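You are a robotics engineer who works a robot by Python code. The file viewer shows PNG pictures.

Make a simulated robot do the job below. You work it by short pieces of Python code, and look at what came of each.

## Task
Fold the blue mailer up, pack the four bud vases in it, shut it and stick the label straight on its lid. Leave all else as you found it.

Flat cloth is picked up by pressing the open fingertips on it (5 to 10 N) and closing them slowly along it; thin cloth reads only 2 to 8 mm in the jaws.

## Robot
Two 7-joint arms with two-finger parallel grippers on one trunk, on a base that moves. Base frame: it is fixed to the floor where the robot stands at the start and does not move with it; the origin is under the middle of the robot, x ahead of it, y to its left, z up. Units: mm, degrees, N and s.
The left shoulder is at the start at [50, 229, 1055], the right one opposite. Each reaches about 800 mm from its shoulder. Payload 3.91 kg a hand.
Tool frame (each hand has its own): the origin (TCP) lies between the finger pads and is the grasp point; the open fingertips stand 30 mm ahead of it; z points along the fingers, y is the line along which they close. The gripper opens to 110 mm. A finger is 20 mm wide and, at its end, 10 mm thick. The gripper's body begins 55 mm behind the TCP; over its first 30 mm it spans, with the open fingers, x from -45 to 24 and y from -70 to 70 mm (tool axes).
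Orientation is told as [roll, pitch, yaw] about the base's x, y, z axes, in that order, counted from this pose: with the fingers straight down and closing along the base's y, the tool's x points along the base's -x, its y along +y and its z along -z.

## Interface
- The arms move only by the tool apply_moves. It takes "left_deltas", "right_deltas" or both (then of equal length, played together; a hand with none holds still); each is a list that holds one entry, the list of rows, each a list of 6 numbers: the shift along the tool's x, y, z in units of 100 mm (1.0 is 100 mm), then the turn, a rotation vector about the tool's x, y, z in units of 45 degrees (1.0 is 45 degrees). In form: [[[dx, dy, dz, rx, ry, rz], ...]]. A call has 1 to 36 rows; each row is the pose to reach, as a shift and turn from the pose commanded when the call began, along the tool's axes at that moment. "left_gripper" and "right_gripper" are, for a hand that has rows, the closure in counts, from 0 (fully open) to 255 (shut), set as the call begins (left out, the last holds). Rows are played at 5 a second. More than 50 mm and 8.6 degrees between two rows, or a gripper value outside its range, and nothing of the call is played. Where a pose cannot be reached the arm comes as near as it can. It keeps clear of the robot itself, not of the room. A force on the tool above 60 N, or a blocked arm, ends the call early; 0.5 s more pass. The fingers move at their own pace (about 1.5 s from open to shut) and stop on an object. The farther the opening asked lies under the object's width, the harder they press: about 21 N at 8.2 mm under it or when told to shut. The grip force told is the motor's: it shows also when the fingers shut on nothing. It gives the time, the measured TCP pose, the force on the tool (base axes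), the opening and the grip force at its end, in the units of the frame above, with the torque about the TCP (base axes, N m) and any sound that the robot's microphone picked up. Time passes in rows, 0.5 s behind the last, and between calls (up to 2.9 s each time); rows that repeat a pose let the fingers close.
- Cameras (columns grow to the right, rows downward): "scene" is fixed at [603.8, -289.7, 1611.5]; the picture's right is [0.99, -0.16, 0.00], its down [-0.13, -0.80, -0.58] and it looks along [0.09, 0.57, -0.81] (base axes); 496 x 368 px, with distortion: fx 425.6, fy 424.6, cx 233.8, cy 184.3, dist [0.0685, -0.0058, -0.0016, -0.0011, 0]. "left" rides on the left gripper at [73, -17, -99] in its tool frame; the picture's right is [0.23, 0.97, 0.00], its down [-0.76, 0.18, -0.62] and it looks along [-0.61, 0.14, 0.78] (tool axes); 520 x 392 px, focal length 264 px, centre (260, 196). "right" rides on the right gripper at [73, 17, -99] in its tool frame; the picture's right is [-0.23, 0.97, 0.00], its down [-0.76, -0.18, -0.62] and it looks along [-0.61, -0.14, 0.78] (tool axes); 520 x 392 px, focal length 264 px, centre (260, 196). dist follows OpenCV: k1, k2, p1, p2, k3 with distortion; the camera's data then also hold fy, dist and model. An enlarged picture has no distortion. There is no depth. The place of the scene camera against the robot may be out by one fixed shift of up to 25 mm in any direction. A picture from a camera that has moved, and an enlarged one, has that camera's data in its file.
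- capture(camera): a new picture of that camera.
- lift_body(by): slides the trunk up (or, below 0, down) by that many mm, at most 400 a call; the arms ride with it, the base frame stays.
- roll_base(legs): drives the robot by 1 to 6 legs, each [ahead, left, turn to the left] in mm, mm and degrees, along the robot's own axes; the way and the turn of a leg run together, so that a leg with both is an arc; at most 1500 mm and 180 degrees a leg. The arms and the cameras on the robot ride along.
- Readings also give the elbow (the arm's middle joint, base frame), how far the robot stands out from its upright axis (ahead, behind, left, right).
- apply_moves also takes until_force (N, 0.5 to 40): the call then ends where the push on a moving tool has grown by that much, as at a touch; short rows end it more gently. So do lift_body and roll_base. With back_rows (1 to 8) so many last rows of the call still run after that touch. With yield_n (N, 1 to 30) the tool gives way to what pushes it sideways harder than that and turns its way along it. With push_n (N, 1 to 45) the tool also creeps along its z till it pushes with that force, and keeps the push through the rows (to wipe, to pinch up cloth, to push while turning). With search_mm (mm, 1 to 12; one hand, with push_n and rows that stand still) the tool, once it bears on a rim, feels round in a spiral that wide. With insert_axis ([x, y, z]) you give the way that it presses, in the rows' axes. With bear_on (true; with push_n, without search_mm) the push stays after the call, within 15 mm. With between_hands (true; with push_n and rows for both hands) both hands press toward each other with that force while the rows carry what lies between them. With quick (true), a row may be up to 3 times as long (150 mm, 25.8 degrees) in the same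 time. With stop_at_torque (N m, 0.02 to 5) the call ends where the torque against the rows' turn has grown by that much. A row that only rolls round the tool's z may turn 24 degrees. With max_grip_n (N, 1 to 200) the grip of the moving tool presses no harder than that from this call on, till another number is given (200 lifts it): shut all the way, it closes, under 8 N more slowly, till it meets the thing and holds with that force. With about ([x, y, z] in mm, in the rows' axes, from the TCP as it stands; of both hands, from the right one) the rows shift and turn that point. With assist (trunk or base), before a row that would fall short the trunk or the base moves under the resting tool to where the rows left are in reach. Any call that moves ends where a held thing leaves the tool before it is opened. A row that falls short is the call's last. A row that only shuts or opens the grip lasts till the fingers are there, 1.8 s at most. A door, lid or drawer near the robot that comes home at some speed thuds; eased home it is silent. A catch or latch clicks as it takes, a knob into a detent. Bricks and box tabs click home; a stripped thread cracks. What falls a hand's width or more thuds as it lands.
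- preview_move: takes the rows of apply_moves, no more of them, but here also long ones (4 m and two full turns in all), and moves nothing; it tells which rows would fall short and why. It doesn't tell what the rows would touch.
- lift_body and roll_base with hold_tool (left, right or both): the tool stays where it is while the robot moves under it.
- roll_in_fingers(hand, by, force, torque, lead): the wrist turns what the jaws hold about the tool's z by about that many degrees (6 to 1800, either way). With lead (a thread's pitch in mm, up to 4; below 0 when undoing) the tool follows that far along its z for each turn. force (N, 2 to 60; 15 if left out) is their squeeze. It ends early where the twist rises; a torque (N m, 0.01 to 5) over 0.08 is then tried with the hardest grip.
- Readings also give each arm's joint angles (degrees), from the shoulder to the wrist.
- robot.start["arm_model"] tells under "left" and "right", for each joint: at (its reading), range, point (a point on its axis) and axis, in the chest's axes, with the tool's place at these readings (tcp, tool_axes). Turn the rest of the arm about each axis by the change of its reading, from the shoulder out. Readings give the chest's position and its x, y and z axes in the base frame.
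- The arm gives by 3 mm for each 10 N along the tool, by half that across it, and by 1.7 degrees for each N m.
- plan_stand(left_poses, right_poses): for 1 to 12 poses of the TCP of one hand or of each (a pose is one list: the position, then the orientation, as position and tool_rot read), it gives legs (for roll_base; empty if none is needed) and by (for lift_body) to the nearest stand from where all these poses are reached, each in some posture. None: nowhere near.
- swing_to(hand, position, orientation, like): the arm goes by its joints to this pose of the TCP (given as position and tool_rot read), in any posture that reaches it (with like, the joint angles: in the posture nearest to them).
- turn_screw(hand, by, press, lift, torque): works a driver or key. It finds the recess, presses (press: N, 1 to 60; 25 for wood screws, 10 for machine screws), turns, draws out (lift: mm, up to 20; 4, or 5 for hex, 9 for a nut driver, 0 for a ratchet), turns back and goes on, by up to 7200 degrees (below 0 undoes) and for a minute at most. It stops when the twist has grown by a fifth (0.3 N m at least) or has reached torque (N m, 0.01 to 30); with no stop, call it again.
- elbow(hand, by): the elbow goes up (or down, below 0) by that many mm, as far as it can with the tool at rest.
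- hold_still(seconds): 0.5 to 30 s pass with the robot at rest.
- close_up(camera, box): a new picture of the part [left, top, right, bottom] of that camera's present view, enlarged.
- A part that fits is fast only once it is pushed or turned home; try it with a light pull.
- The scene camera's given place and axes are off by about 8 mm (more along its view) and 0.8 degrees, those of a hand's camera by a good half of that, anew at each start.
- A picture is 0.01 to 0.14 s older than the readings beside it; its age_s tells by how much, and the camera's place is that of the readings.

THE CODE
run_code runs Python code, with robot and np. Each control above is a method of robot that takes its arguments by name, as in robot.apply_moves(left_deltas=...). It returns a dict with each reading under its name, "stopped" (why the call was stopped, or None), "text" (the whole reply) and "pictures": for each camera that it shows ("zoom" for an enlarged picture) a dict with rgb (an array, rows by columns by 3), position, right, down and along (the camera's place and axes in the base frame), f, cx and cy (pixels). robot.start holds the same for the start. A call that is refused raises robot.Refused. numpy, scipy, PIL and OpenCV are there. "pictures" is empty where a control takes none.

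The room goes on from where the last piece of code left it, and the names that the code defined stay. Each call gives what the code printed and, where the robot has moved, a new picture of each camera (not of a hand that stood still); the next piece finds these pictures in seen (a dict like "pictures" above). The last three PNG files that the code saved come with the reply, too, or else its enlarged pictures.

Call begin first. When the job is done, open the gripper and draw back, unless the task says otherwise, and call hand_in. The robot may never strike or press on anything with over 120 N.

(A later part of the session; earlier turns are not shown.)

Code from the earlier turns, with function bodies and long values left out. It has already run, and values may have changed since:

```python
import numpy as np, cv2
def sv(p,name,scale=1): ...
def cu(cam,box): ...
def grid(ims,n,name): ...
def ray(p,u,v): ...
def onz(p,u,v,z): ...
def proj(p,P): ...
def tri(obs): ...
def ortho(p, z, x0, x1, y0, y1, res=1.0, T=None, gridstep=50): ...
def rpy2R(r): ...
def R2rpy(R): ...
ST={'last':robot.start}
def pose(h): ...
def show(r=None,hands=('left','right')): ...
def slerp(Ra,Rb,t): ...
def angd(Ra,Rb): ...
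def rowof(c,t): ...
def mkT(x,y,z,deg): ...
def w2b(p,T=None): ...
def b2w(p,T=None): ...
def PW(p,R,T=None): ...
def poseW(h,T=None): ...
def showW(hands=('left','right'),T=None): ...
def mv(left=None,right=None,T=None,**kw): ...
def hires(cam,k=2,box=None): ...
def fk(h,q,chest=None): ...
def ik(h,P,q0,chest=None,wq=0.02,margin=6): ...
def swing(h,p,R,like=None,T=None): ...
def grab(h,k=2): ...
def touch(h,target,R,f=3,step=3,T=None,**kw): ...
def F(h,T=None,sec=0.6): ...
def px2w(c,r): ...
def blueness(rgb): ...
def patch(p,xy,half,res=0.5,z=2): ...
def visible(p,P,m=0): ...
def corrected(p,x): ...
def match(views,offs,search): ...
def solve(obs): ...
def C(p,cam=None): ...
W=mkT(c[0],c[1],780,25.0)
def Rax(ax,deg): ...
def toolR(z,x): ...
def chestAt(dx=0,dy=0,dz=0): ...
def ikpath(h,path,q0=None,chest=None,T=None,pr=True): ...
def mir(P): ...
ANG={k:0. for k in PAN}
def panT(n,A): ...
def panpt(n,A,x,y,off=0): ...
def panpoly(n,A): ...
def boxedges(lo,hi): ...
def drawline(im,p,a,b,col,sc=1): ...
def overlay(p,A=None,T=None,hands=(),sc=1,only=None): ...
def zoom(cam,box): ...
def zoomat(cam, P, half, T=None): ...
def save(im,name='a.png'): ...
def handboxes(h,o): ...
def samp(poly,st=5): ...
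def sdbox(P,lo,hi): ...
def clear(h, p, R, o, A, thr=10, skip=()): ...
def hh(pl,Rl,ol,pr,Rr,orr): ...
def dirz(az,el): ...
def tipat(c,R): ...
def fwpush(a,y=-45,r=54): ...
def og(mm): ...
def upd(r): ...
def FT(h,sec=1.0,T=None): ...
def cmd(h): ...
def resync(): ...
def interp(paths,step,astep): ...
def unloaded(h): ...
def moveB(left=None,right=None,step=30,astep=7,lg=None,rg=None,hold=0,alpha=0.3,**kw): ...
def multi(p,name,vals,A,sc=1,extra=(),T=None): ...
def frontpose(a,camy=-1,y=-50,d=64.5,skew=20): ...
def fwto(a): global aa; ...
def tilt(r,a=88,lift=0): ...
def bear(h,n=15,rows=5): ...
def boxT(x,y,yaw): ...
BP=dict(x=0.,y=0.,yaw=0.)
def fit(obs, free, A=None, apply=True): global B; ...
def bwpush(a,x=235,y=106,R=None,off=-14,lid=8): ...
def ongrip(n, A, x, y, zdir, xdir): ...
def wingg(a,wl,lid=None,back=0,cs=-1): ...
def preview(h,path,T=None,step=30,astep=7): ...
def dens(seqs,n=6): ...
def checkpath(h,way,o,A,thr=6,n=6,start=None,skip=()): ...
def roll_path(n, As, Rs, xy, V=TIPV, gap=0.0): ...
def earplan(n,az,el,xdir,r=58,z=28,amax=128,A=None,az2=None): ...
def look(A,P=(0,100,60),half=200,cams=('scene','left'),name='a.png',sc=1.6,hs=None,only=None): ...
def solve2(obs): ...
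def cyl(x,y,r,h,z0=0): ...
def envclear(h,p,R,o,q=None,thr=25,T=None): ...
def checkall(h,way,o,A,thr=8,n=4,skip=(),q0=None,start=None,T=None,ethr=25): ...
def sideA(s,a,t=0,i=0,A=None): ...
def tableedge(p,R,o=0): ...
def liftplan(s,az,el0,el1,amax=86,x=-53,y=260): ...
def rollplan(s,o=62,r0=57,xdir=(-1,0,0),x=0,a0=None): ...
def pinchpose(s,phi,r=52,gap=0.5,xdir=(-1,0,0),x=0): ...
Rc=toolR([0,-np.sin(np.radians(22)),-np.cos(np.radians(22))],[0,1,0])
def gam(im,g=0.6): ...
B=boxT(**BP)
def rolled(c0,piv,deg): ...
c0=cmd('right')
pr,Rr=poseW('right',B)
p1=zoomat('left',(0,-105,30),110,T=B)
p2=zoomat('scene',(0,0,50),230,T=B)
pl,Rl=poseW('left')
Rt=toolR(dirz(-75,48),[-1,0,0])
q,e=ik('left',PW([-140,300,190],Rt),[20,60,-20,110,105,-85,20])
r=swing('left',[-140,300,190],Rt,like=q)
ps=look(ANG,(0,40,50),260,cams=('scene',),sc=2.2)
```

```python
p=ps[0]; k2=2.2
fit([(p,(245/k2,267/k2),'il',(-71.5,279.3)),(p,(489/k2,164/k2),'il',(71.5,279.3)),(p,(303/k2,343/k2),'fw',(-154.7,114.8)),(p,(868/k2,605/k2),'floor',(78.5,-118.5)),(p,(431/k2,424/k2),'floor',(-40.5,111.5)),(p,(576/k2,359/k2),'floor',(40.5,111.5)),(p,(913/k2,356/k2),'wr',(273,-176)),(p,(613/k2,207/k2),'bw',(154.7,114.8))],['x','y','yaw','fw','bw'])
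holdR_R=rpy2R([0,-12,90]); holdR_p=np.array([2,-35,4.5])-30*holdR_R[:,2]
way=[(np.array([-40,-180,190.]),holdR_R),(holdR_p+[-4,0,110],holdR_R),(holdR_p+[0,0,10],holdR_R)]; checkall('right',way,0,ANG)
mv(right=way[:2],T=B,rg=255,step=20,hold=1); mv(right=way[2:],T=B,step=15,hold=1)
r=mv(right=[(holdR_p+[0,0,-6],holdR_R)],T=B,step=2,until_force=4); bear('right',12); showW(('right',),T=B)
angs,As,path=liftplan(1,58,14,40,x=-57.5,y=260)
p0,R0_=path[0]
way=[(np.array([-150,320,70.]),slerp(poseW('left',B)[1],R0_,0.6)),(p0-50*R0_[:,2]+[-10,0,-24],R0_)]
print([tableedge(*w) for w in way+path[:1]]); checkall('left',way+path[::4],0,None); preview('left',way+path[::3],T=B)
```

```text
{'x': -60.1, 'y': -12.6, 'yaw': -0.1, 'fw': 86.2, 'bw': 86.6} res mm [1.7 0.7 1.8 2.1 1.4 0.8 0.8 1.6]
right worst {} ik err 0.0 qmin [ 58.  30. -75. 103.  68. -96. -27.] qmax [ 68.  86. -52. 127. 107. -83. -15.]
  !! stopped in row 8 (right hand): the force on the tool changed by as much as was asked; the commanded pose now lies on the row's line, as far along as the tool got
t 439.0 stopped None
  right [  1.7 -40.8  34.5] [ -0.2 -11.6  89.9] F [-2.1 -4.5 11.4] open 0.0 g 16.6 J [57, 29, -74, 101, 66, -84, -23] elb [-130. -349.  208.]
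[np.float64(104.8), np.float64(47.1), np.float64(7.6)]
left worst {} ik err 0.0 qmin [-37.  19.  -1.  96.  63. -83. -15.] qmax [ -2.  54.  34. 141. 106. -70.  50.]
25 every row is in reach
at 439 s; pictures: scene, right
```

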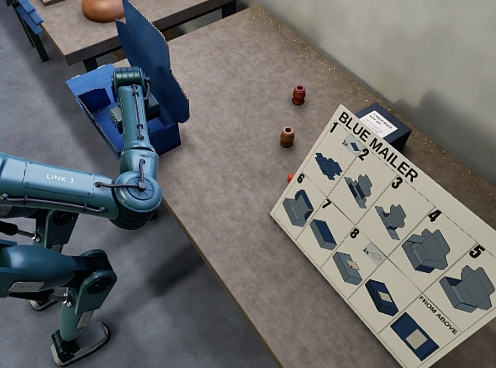

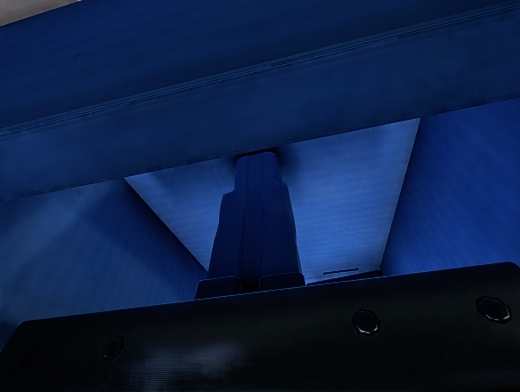

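```python
angs,As,path=liftplan(1,58,14,40,x=-55.5,y=260); p0,R0_=path[0]; print(tableedge(p0,R0_))
mv(left=way,T=B,lg=255,step=18,astep=6,hold=2); showW(('left',),T=B)
r=mv(left=[(p0+[-1,0,-16],R0_)],T=B,step=8,until_force=4,hold=1); showW(('left',),T=B)
if not r['stopped']:
    mv(left=path[:12],T=B,step=9,hold=1); showW(('left',),T=B); print(FT('left'))
ps=look(As[11],(-30,190,60),170,cams=('scene','left'))
```

```text
5.6
t 443.0 stopped None
  left [-107.3  317.5  -18.7] [-75.7  -8.6  30. ] F [ 0.8 -1.   0.2] open 0.0 g 16.4 J [-25, 21, 25, 96, 106, -77, -15] elb [-474.  361.   89.]
t 445.9 stopped None
  left [-70.4 274.4 -23. ] [-75.7  -8.6  30. ] F [-0.3  0.  -0.3] open 0.0 g 16.4 J [-20, 19, 18, 97, 101, -72, -11] elb [-453.  346.   75.]
t 451.7 stopped None
  left [-70.6 237.6 110.8] [-62.7 -13.8  24.7] F [-0.9  0.5 -0.7] open 0.0 g 16.9 J [-20, 30, 18, 128, 85, -69, 23] elb [-443.  400.   98.]
(array([-0.78,  0.58, -0.72]), array([-0.015,  0.062,  0.01 ]))
at 453 s; pictures: scene, left, a.png
```

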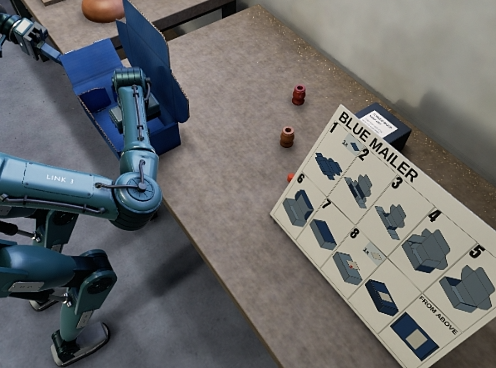

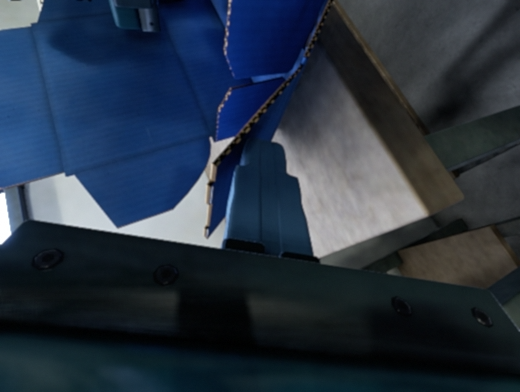

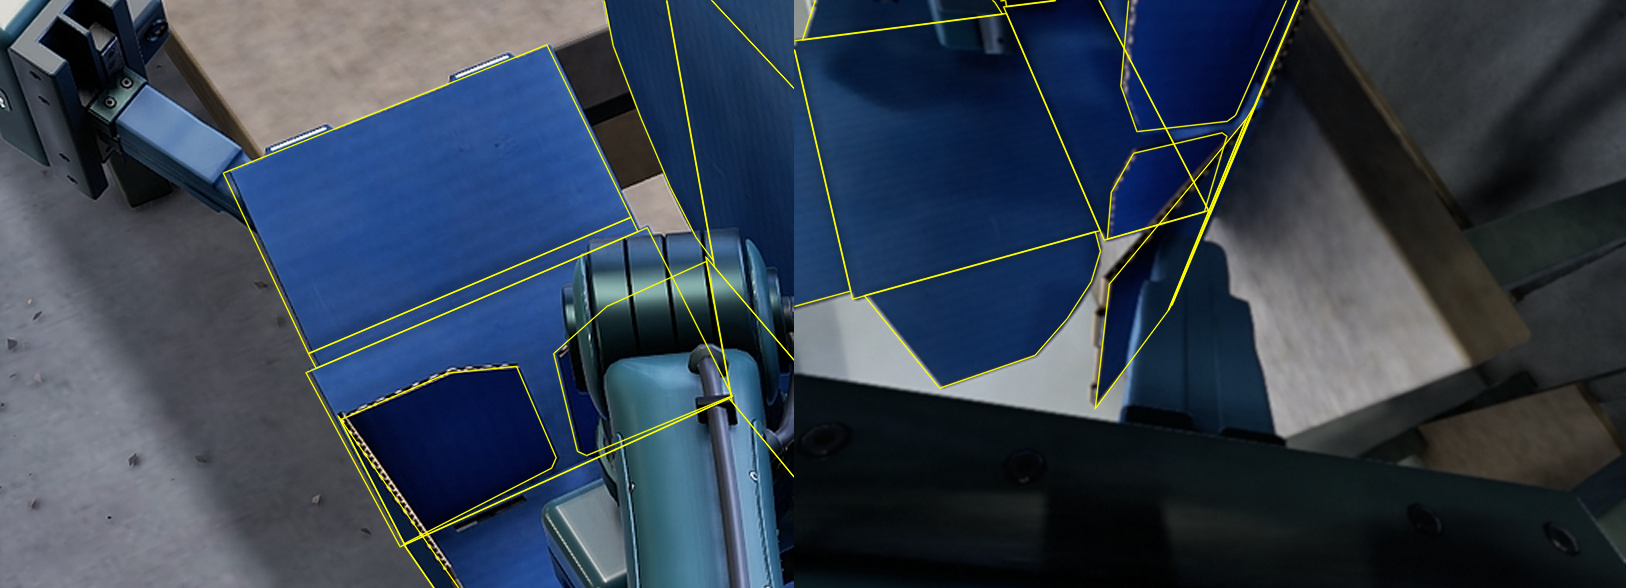

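```python
mv(left=path[12:],T=B,step=9,hold=1); showW(('left',),T=B); print(FT('left'))
mv(left=path[::-2][:7],T=B,step=14); pl,Rl=poseW('left',B)
mv(left=[(pl-30*Rl[:,2],Rl)],T=B,step=14,hold=1)
ANG.update(sl=57.3,tl=0,il=2)
ps=look(ANG,(-30,160,80),170,cams=('scene','left'))
D,As,path,cs=rollplan(1,o=60,r0=66)
p0,R0_=path[0]; nrm=panT('il',As[0])[:3,2]
way=[(np.array([-70,290,135.]),slerp(poseW('left',B)[1],R0_,0.5)),(p0-25*nrm+[-30,0,0],R0_),(p0-10*nrm,R0_)]
checkall('left',way,60,ANG); print(min(hh(*w,60,*poseW('right',B),0) for w in path))
```

```text
t 457.3 stopped None
  left [-68.4 139.6 156. ] [-49.2 -16.6  18. ] F [-0.1  0.3 -0.5] open 0.0 g 16.1 J [2, 33, -7, 141, 60, -80, 54] elb [-341.  412.   96.]
(array([ 0.02,  0.44, -0.22]), array([-0.005,  0.036,  0.02 ]))
left worst {} ik err 0.0 qmin [-22.  35. -11. 103.  89. -95.  21.] qmax [ 21.  50.  23. 126.  97. -73.  28.]
(41.5, 'body', 'wrist')
at 462 s; pictures: scene, left, a.png
```

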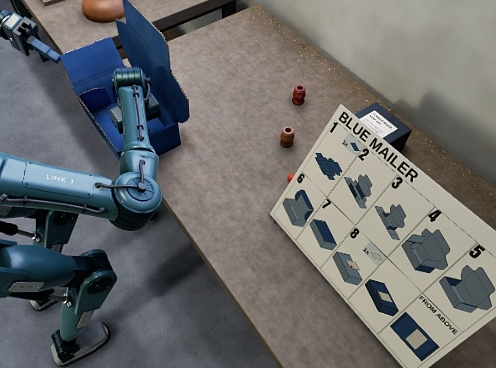

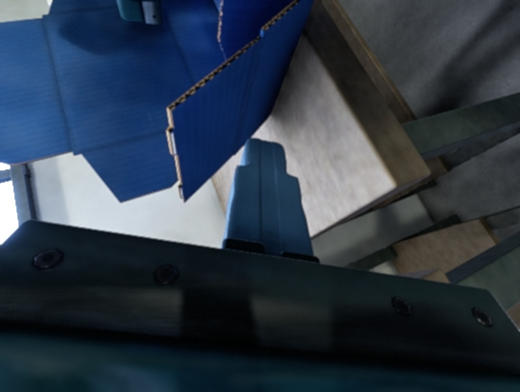

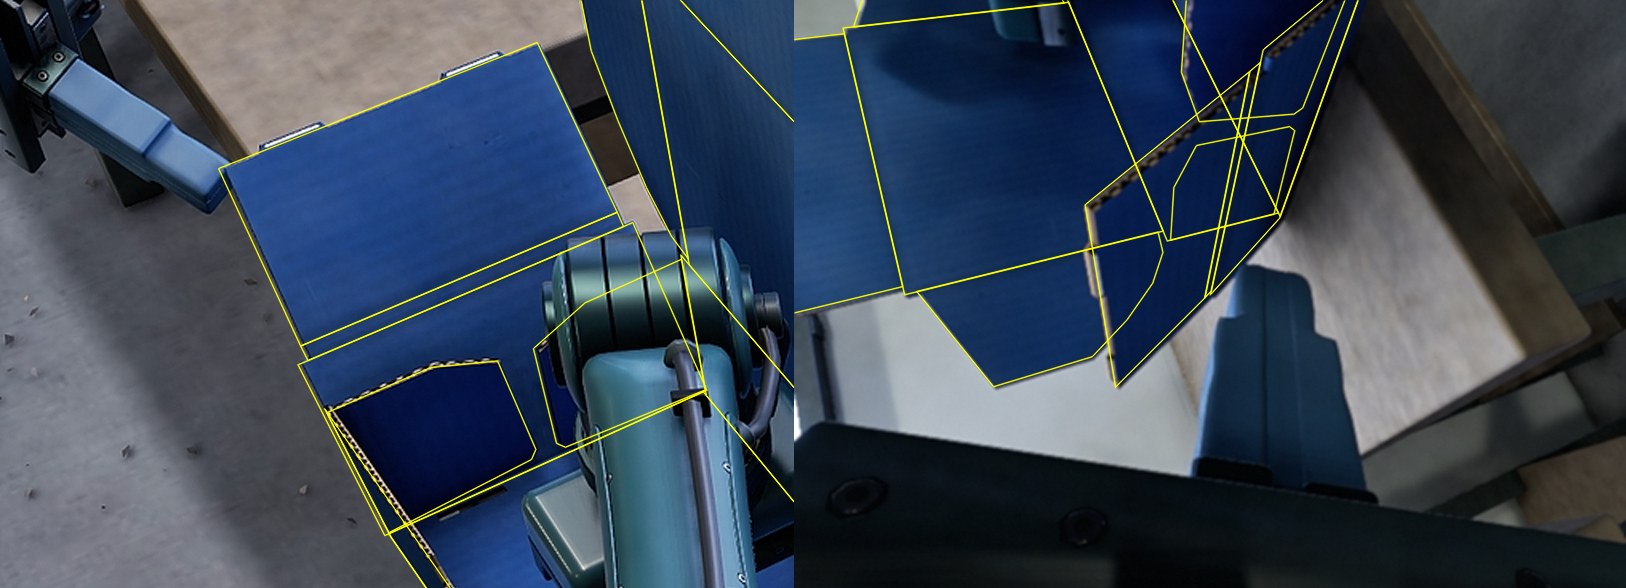

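```python
mv(left=way[:2],T=B,lg=og(60),step=18,astep=6,hold=1)
r=upd(robot.elbow(hand='left',by=80))
mv(left=way[2:],T=B,step=10,hold=1); showW(('left',),T=B)
mv(left=path[:16],T=B,step=7,hold=1); showW(('left',),T=B); print(FT('left'))
ps=look(As[15],(0,110,90),150,cams=('scene','left'))
r=mv(left=path[16:],T=B,step=7,hold=1,until_force=12); showW(T=B); print(FT('left'))
ps=look(As[-1],(0,90,70),130,cams=('scene','left'),name='b.png')
```

```text
t 466.6 stopped None
  left [  0.3 252.4 116. ] [-42.    0.2   0.3] F [-1.1  0.4  0. ] open 60.4 g 0.0 J [33, 61, -35, 104, 104, -77, 27] elb [-271.  506.  225.]
t 472.3 stopped None
  left [  0.  121.7 154.1] [-9.9  0.1 -0. ] F [ 1.2  2.5 -0.3] open 59.8 g 0.0 J [62, 34, -58, 110, 77, -102, 67] elb [-133.  403.  240.]
(array([-0.29,  2.26, -0.02]), array([ 0.053,  0.019, -0.01 ]))
t 476.9 stopped None
  left [ 0.7 93.5 95.5] [-0.2 -0.1 -0.1] F [ 0.5 -1.3  1.9] open 60.3 g 0.2 J [64, 28, -72, 104, 69, -100, 71] elb [-115.  369.  238.]
  right [  2.6 -40.7  33.5] [ -0.3 -12.3  90. ] F [-0.3 -2.3 11.3] open 0.0 g 16.4 J [56, 29, -73, 101, 66, -83, -23] elb [-128. -351.  205.]
(array([ 0.74, -0.24,  1.76]), array([-0.053, -0.019,  0.04 ]))
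at 478 s; pictures: scene, left, a.png, b.png
```

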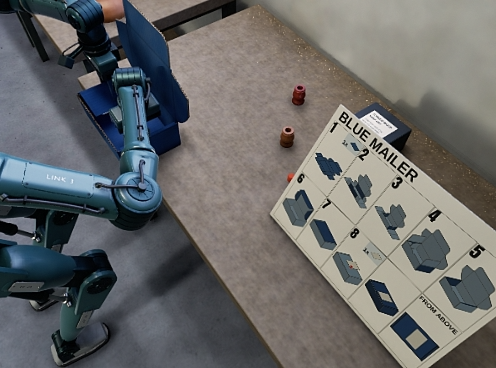

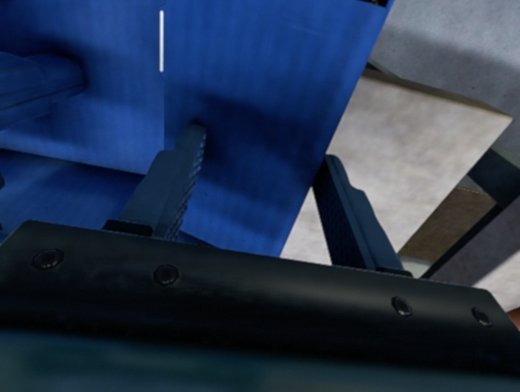

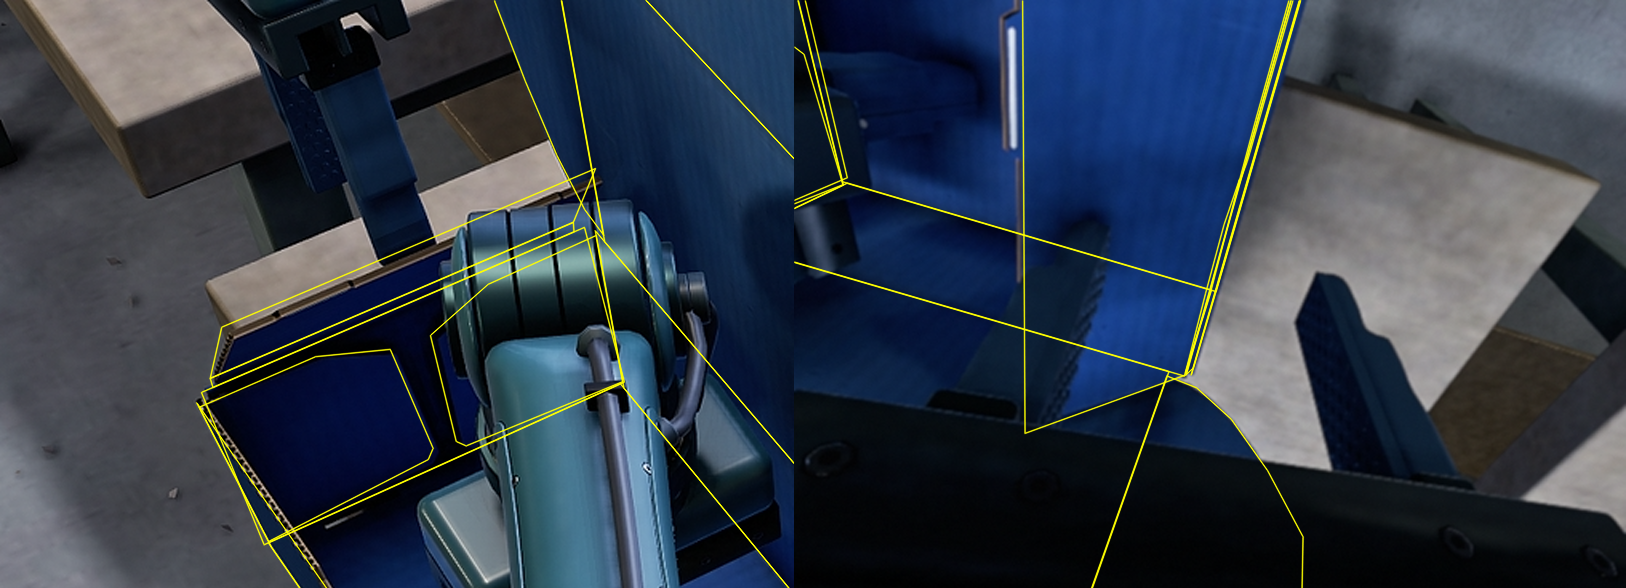

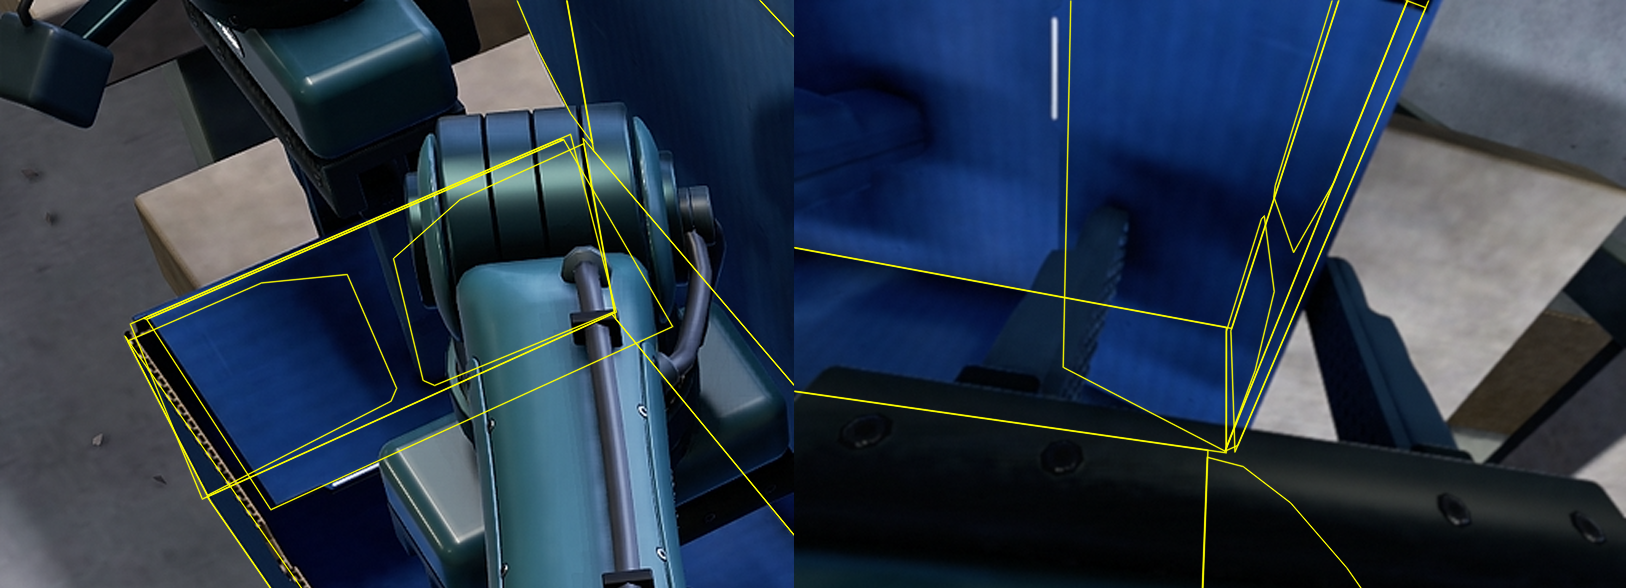

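```python
for phi,gap in ((32,3),(42,2.5),(51,2.5),(59,2.5),(65,2.5)):
    pp,R,o,A=pinchpose(1,phi,gap=gap)
    mv(left=[(pp,R)],T=B,lg=og(o),step=5,hold=1,max_grip_n=200); showW(('left',),T=B)
Rd=toolR([0,-np.sin(np.radians(1.0)),-1],[-1,0,0])
r=mv(left=[(np.array([0,104.0,54]),Rd)],T=B,lg=og(38),step=3,hold=1); showW(('left',),T=B)
r=mv(left=[(np.array([0,102.5,44]),Rd)],T=B,lg=og(41),step=3,hold=1); showW(T=B)
p1=zoomat('scene',(0,100,40),120,T=B); p2=zoomat('left',(-40,110,60),80,T=B)
save(gam(np.hstack([overlay(p1,sc=1.6),overlay(p2,sc=1.6)[:590]])))
```

```text
t 478.6 stopped None
  left [-0.7 94.5 87.1] [-0.2 -0.1 -0.1] F [-0.4 -0.6  1.3] open 54.4 g 0.3 J [64, 28, -73, 104, 68, -99, 71] elb [-115.  369.  235.]
t 479.4 stopped None
  left [ 0.4 97.  78.9] [-0.4 -0.1 -0.1] F [ 0.4 -0.3  2.4] open 49.4 g 0.1 J [63, 28, -73, 104, 68, -98, 70] elb [-118.  373.  231.]
t 480.2 stopped None
  left [ 0.3 98.7 73.2] [-0.3  0.2 -0.1] F [-0.8 -2.2  1.4] open 43.8 g 1.0 J [62, 28, -73, 104, 67, -98, 70] elb [-120.  372.  230.]
t 480.8 stopped None
  left [ -0.8 101.7  68.9] [ 0.1 -0.2 -0.1] F [ 0.6 -0.7  3.3] open 38.1 g 0.8 J [62, 29, -74, 104, 66, -97, 69] elb [-123.  377.  228.]
t 481.3 stopped None
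  left [  1.  103.3  66.2] [-0.1 -0.2  0.5] F [-0.  -0.5  1.7] open 33.9 g 1.1 J [62, 30, -74, 104, 66, -97, 70] elb [-125.  376.  229.]
t 482.6 stopped None
  left [-1.000e-01  1.033e+02  5.330e+01] [-1.2  0.1 -0.1] F [ 0.9 -1.   1.7] open 37.9 g 0.8 J [60, 30, -74, 103, 66, -95, 68] elb [-129.  379.  220.]
t 483.6 stopped None
  left [ -1.2 104.3  43.9] [-1.  -0.2 -0.1] F [-0.4 -0.1  1.3] open 40.8 g 0.5 J [59, 30, -75, 103, 64, -94, 68] elb [-129.  379.  218.]
  right [  2.6 -40.5  33.5] [ -0.3 -12.3  90. ] F [-0.3 -1.1 11.1] open 0.0 g 16.3 J [56, 29, -73, 101, 66, -83, -23] elb [-128. -351.  205.]
at 484 s; pictures: scene, left, a.png
```

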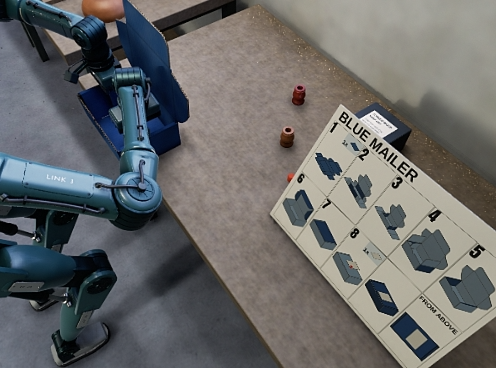

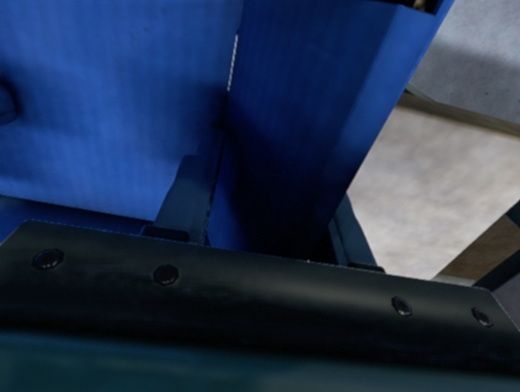

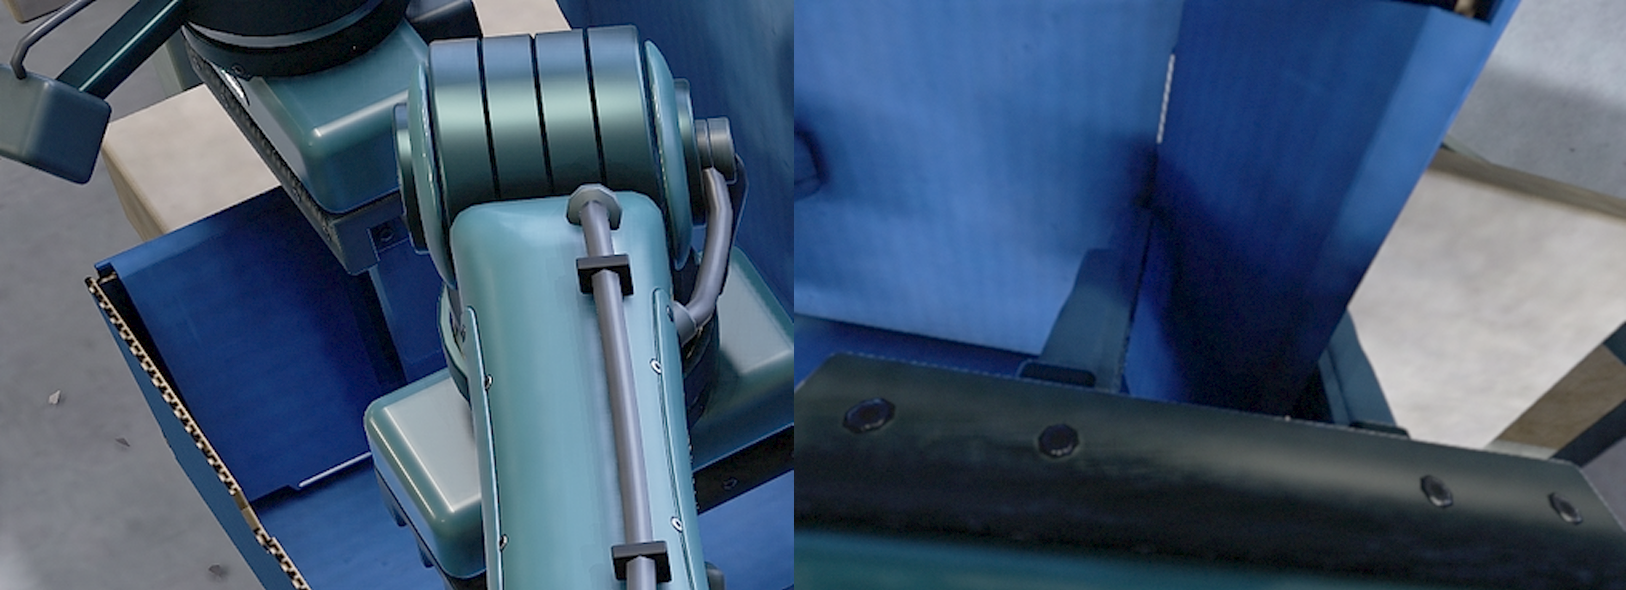

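```python
def Rtau(s,tau): return toolR([0,-s*np.sin(np.radians(tau)),-np.cos(np.radians(tau))],[-1,0,0])
r=mv(left=[(np.array([0,106.5,44]),Rd)],T=B,lg=og(29),step=2,hold=2); showW(('left',),T=B)
r=mv(left=[(np.array([0,110.5,44.8]),Rtau(1,2.0))],T=B,lg=255,step=3.5,hold=4); showW(('left',),T=B); print(r['left_ft_torque'])
for i in range(3):
    o=ST['last']['left_opening']
    if o<14: break
    tau=3.5+i
    r=mv(left=[(np.array([0,119.5-max(o-5,12)/2+30*np.sin(np.radians(tau)),45.2]),Rtau(1,tau))],T=B,lg=255,step=2,astep=1,hold=4); showW(('left',),T=B); print(r['left_ft_torque'])
p2=zoomat('left',(-40,110,30),60,T=B); save(gam(overlay(p2,sc=1.6)))
```

```text
t 484.5 stopped None
  left [ -1.2 106.5  44. ] [-1.1 -0.1  0.4] F [-0.8 -2.7 -0.6] open 30.4 g 3.3 J [59, 30, -74, 103, 64, -94, 68] elb [-131.  381.  220.]
t 485.8 stopped None
  left [  0.9 112.4  44.7] [-2.2  0.2  0.1] F [-2.8  2.6  0.3] open 21.9 g 18.9 J [59, 31, -74, 103, 65, -93, 67] elb [-132.  388.  218.]
[-0.02, -0.21, -0.04]
t 487.1 stopped None
  left [  0.5 114.8  45.3] [-3.3  0.   0.1] F [0.5 3.5 0.1] open 17.0 g 20.4 J [58, 32, -73, 104, 65, -92, 66] elb [-137.  392.  218.]
[-0.03, -0.02, 0.01]
t 488.4 stopped None
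  left [  1.7 116.7  45.4] [-4.   0.   0.2] F [0.9 4.2 0. ] open 13.5 g 20.2 J [58, 33, -73, 104, 66, -91, 66] elb [-140.  394.  220.]
[0.12, 0.08, -0.03]
at 488 s; pictures: scene, left, a.png
```

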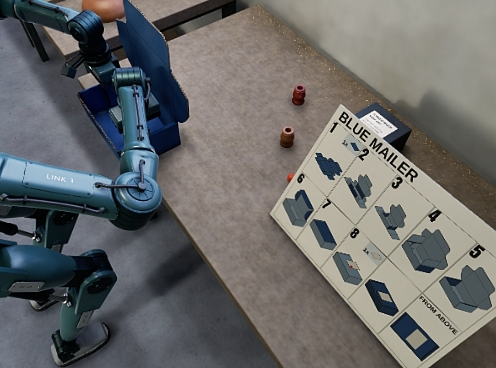

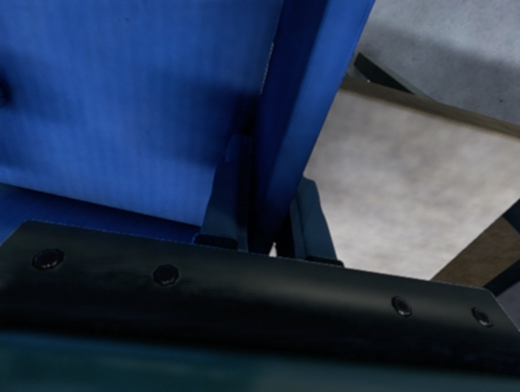

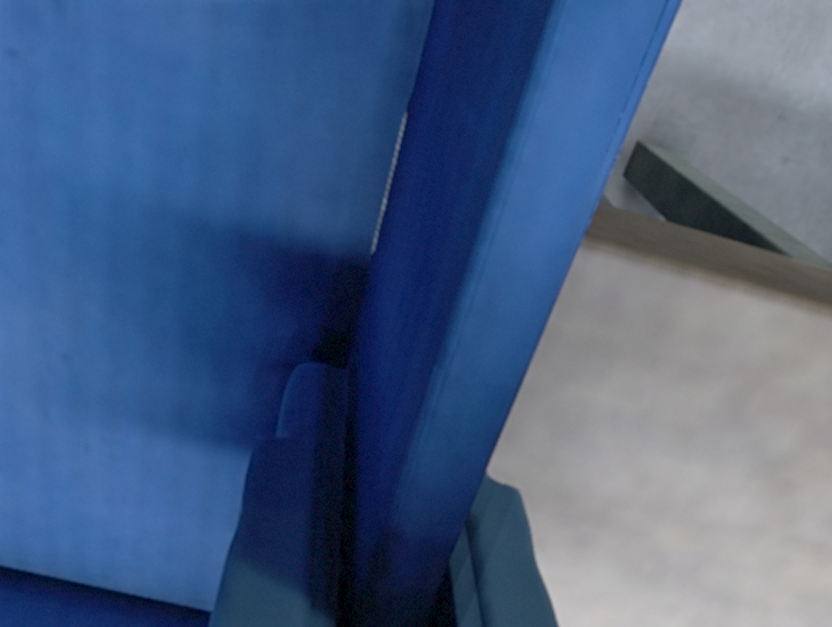

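```python
r=mv(left=[(np.array([0,116.5,45.0]),Rtau(1,0.5))],T=B,lg=255,step=2,astep=1,hold=4); showW(('left',),T=B); print(r['left_ft_torque'])
c0=cmd('left'); piv=w2b([0,119.3,78],B); ax=B[:3,0]
r=moveB(left=[rolled(c0,piv,1.8)],astep=0.7,hold=5,alpha=0,lg=255,max_grip_n=200); showW(('left',),T=B); print(r['left_ft_torque'])
p1=zoomat('left',(-40,110,30),60,T=B)
if r['left_opening']<9.6:
    c0=cmd('left')
    r=moveB(left=[(c0[0]+[0,0,-3.5],c0[1])],step=1.5,hold=2,alpha=0); showW(('left',),T=B)
    r=moveB(left=[cmd('left')],hold=5,alpha=0,lg=255,max_grip_n=3); showW(('left',),T=B)
p2=zoomat('left',(-40,110,30),60,T=B)
save(gam(np.hstack([overlay(p1,sc=1.6),overlay(p2,sc=1.6)])))
```

```text
t 490.1 stopped None
  left [  0.  115.8  46.1] [-0.9 -0.1 -0.1] F [0.7 0.5 0.7] open 12.5 g 17.7 J [59, 31, -74, 104, 64, -94, 67] elb [-130.  385.  218.]
[-0.15, -0.17, -0.02]
t 491.8 stopped None
  left [  0.5 116.3  44.5] [ 0.5 -0.1 -0.1] F [ 0.5 -1.2  2.6] open 8.6 g 19.1 J [59, 31, -75, 103, 64, -95, 67] elb [-130.  385.  220.]
[-0.31, -0.22, 0.01]
t 492.9 stopped None
  left [  0.5 116.3  44.5] [ 0.6 -0.1 -0.1] F [-0.2  1.3  8.9] open 8.6 g 19.2 J [59, 31, -74, 103, 64, -95, 67] elb [-130.  385.  220.]
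  !! heard: click, click
t 494.2 stopped None
  left [  0. 117.  44.] [ 0.9 -0.3 -0. ] F [ 0.9 -0.3  5. ] open 9.7 g 3.8 J [59, 31, -75, 103, 64, -95, 67] elb [-132.  385.  218.]
at 494 s; pictures: scene, left, a.png
```

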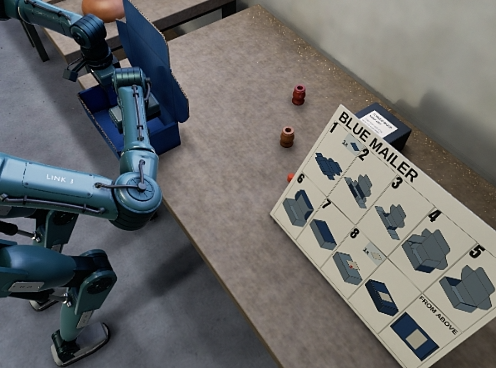

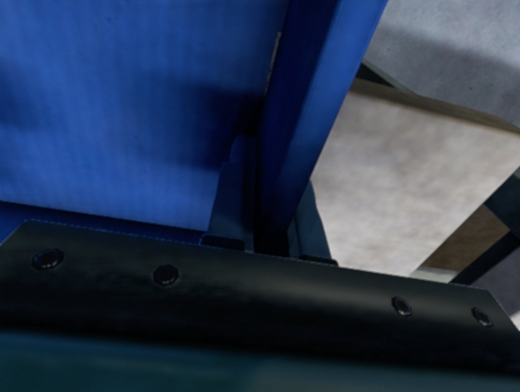

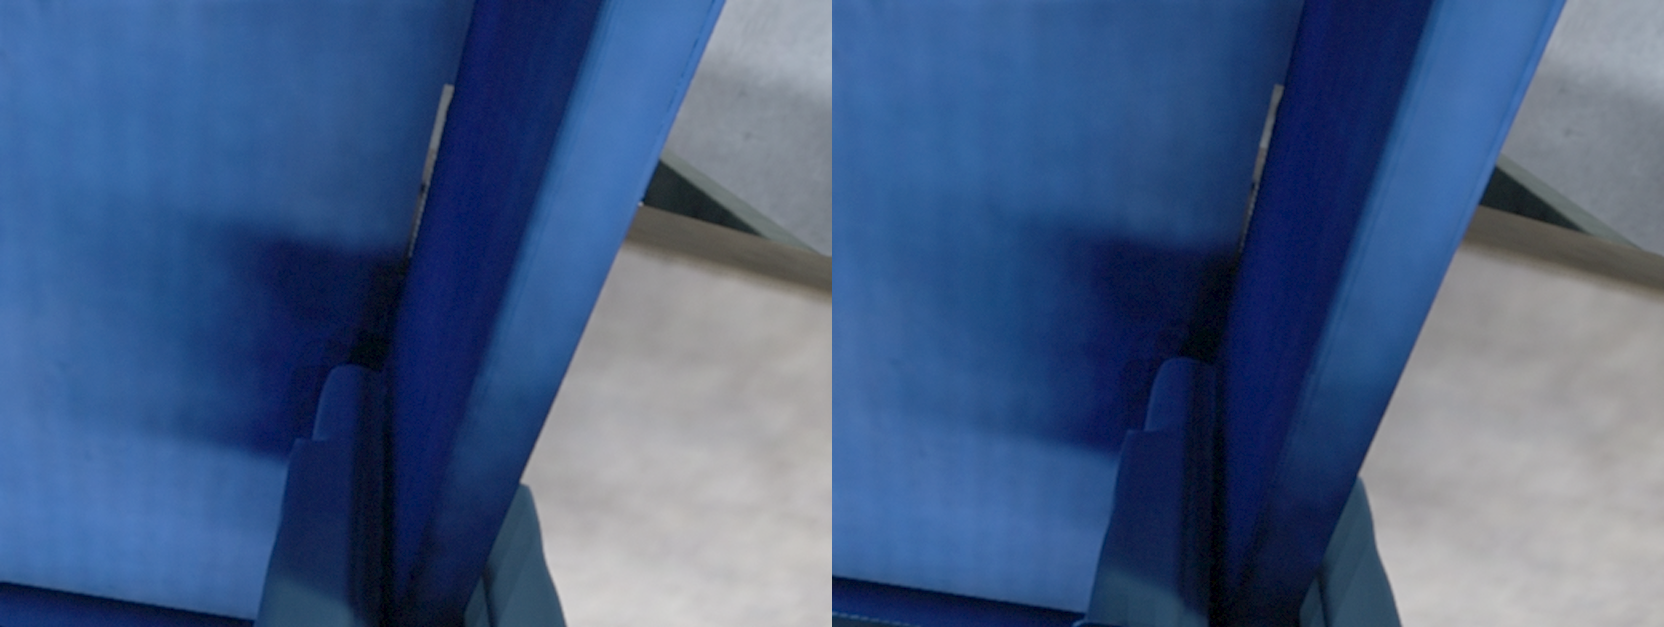

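```python
ANG.update(sl=90,tl=90,il=90)
pr,Rr=poseW('right',B)
mv(right=[(pr+[0,0,15],Rr),(np.array([-8,-50,135.]),Rr),(np.array([-50,-260,180.]),Rr)],T=B,step=18)
pl,Rl=poseW('left')
mv(left=[(pl+[0,0,0.5],Rl)],lg=255,max_grip_n=10,hold=3); showW(('left',))
r=mv(left=[(pl+[78,0,1.0],Rl)],step=6,hold=1,until_force=6); showW(('left',))
BP['x']+=poseW('left')[0][0]-pl[0]; B=boxT(**BP)
pl,Rl=poseW('left')
mv(left=[(pl,Rl)],lg=og(32),max_grip_n=200,hold=3)
mv(left=[(pl+[-3,0,90],Rl)],step=15)
mv(left=[(np.array([-20,150,210.]),toolR([0,-0.45,-1],[-0.5,0.8,0]))],lg=0,step=20,hold=2); showW()
ps=look(ANG,(0,0,50),220,cams=('scene','left'))
```

```text
t 499.5 stopped None
  left [-59.8 104.5  42.1] [ 0.6 -0.1 -0.1] F [-1.2 -0.7  3.2] open 9.4 g 9.5 J [59, 31, -75, 103, 64, -95, 67] elb [-190.  371.  217.]
t 503.6 stopped None
  left [ 17.3 105.1  43.5] [ 0.7  0.  -0.1] F [-0.4  0.2  1. ] open 9.4 g 9.6 J [64, 24, -74, 84, 66, -92, 55] elb [-165.  340.  237.]
t 508.5 stopped None
  left [-20.2 150.2 210.6] [-14.4 -19.9 -53.2] F [-0.  -1.  -0.1] open 109.5 g 0.0 J [67, 44, -55, 103, 93, -92, -2] elb [-211.  433.  277.]
  right [-109.  -273.1  175.7] [ -0.  -12.3  89.8] F [-0.2 -0.5  0.4] open 0.0 g 16.1 J [59, 72, -54, 122, 94, -91, -42] elb [-324. -519.  307.]
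at 509 s; pictures: scene, right, left, a.png
```

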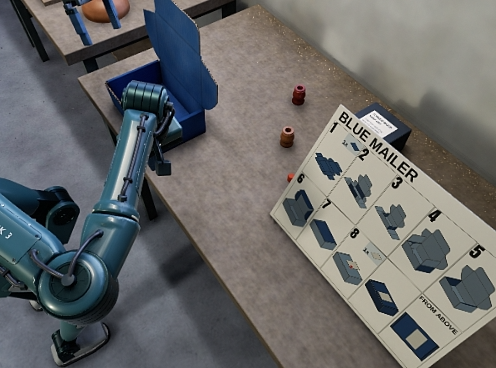

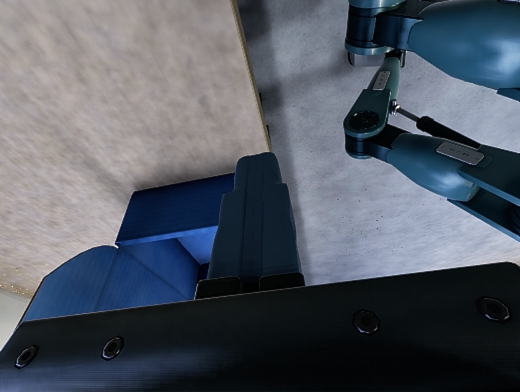

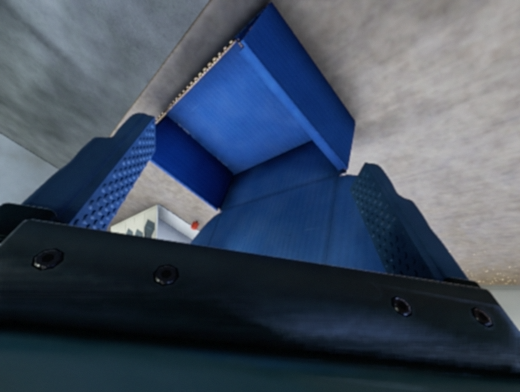

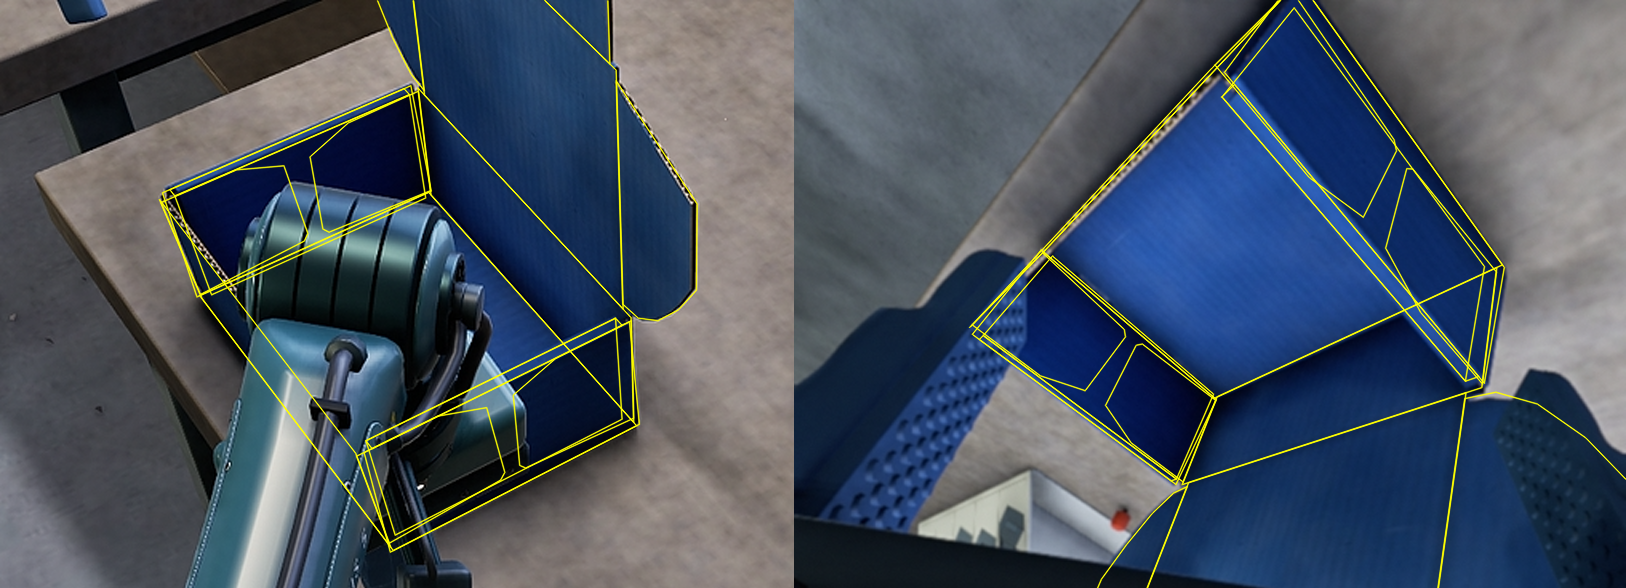

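```python
mv(left=[(np.array([-130,260,230.]),toolR([0,-0.2,-1],[-1,0.3,0]))],right=[(np.array([-120,-280,200.]),rpy2R([0,0,20]))],rg=0,step=25); 
r=upd(robot.roll_base(legs=[[110,0,0]])); resync(); showW(); print(b2w(r['chest position']))
Rs1=toolR(dirz(-35,72),[-0.8,0.57,0])
way=[(np.array([150,-270,200.]),Rs1)]; checkall('right',way,110,None,T=W)
mv(right=way,step=25,hold=2); showW(('right',))
V1=C(hires('right',3,[60,0,470,280])); save(V1['rgb'])
```

```text
t 512.8 stopped None
  left [-19.9 260.6 228.6] [-11.1  -3.2 -16.4] F [-0.7 -0.4  0.3] open 109.5 g 0.1 J [66, 69, -50, 126, 100, -100, 39] elb [-206.  512.  319.]
  right [  -8.8 -279.7  195.9] [ 0.2  0.1 20.2] F [-0.2  0.2 -0.8] open 109.4 g 0.0 J [64, 67, -54, 125, 89, -105, 35] elb [-188. -507.  307.]
[-369.10170359   -0.62712778  355.6       ]
right worst {} ik err 0.0 qmin [  66.   46.  -59.  100.   61. -106.   47.] qmax [  71.   62.  -55.  120.   83. -105.   79.]
t 515.8 stopped None
  right [ 149.2 -269.5  202.5] [  0.2 -18.2 -35.3] F [0.3 0.2 0.4] open 109.4 g 0.0 J [70, 46, -58, 101, 60, -106, 79] elb [-100. -441.  289.]
at 516 s; pictures: scene, right, left, a.png
```

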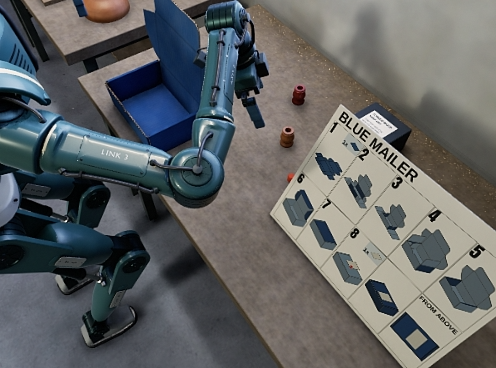

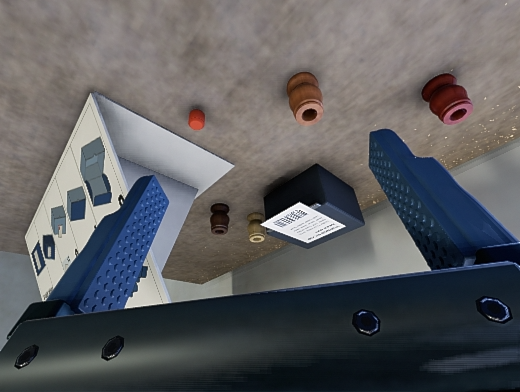

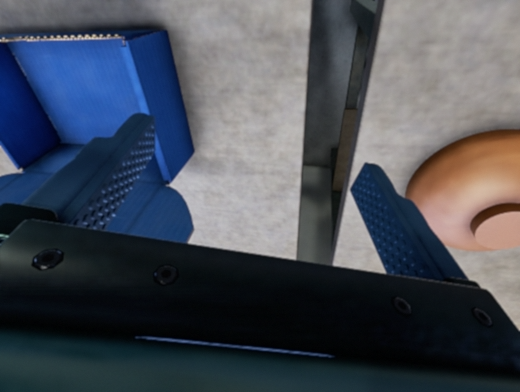

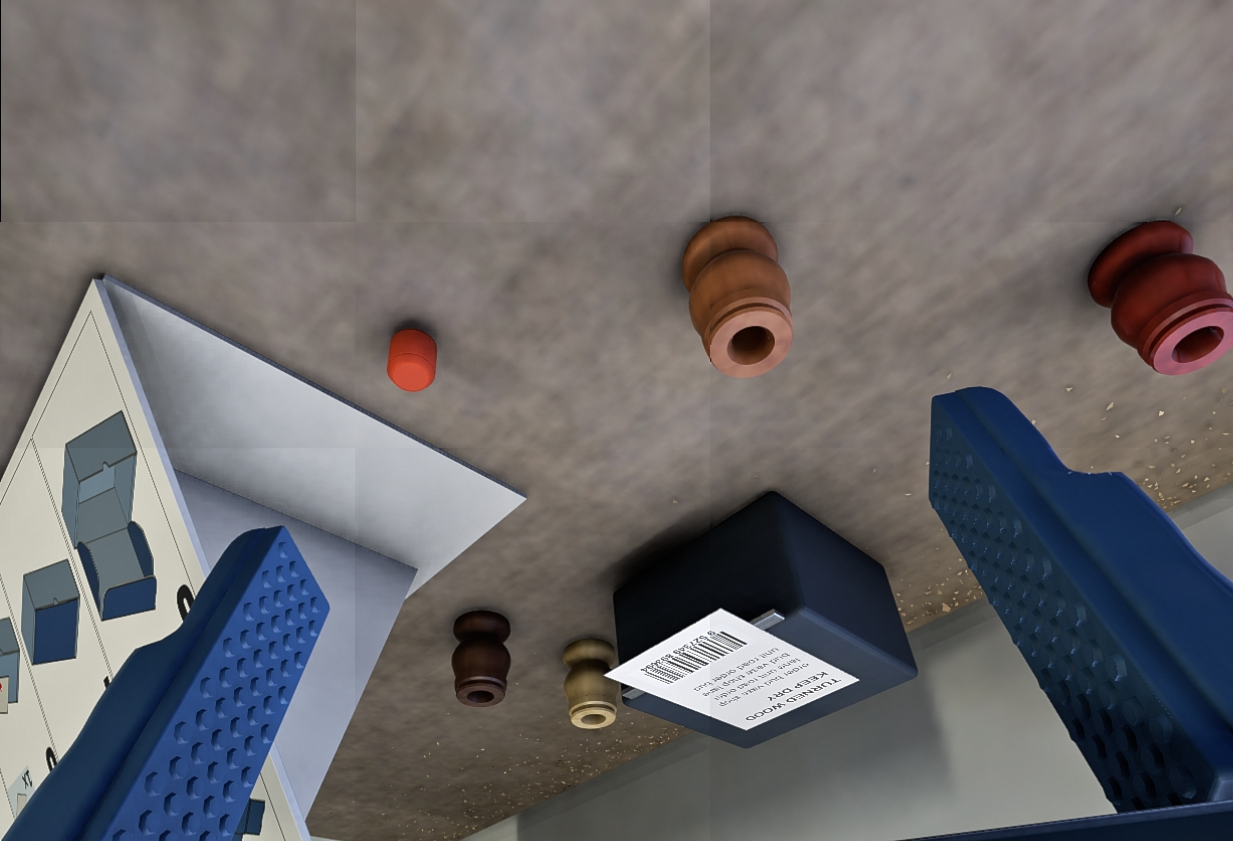

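```python
Rs2=toolR(dirz(-62,70),[-0.47,0.88,0])
way=[(np.array([290,-300,215.]),Rs2)]; checkall('right',way,110,None,T=W); preview('right',way)
mv(right=way,step=25,hold=2); showW(('right',))
V2=C(hires('right',3,[60,0,470,280])); save(V2['rgb'])
```

```text
right worst {} ik err 0.0 qmin [  73.   22.  -64.   45.   49. -106.   78.] qmax [ 84.  41. -59.  90.  57. -99.  80.]
5 every row is in reach
t 517.7 stopped None
  right [ 289.  -300.9  215.5] [ -0.1 -20.2 -62. ] F [ 0.2 -0.2  0.3] open 109.4 g 0.1 J [84, 22, -63, 45, 48, -100, 78] elb [ -24. -328.  333.]
at 518 s; pictures: scene, right, a.png
```

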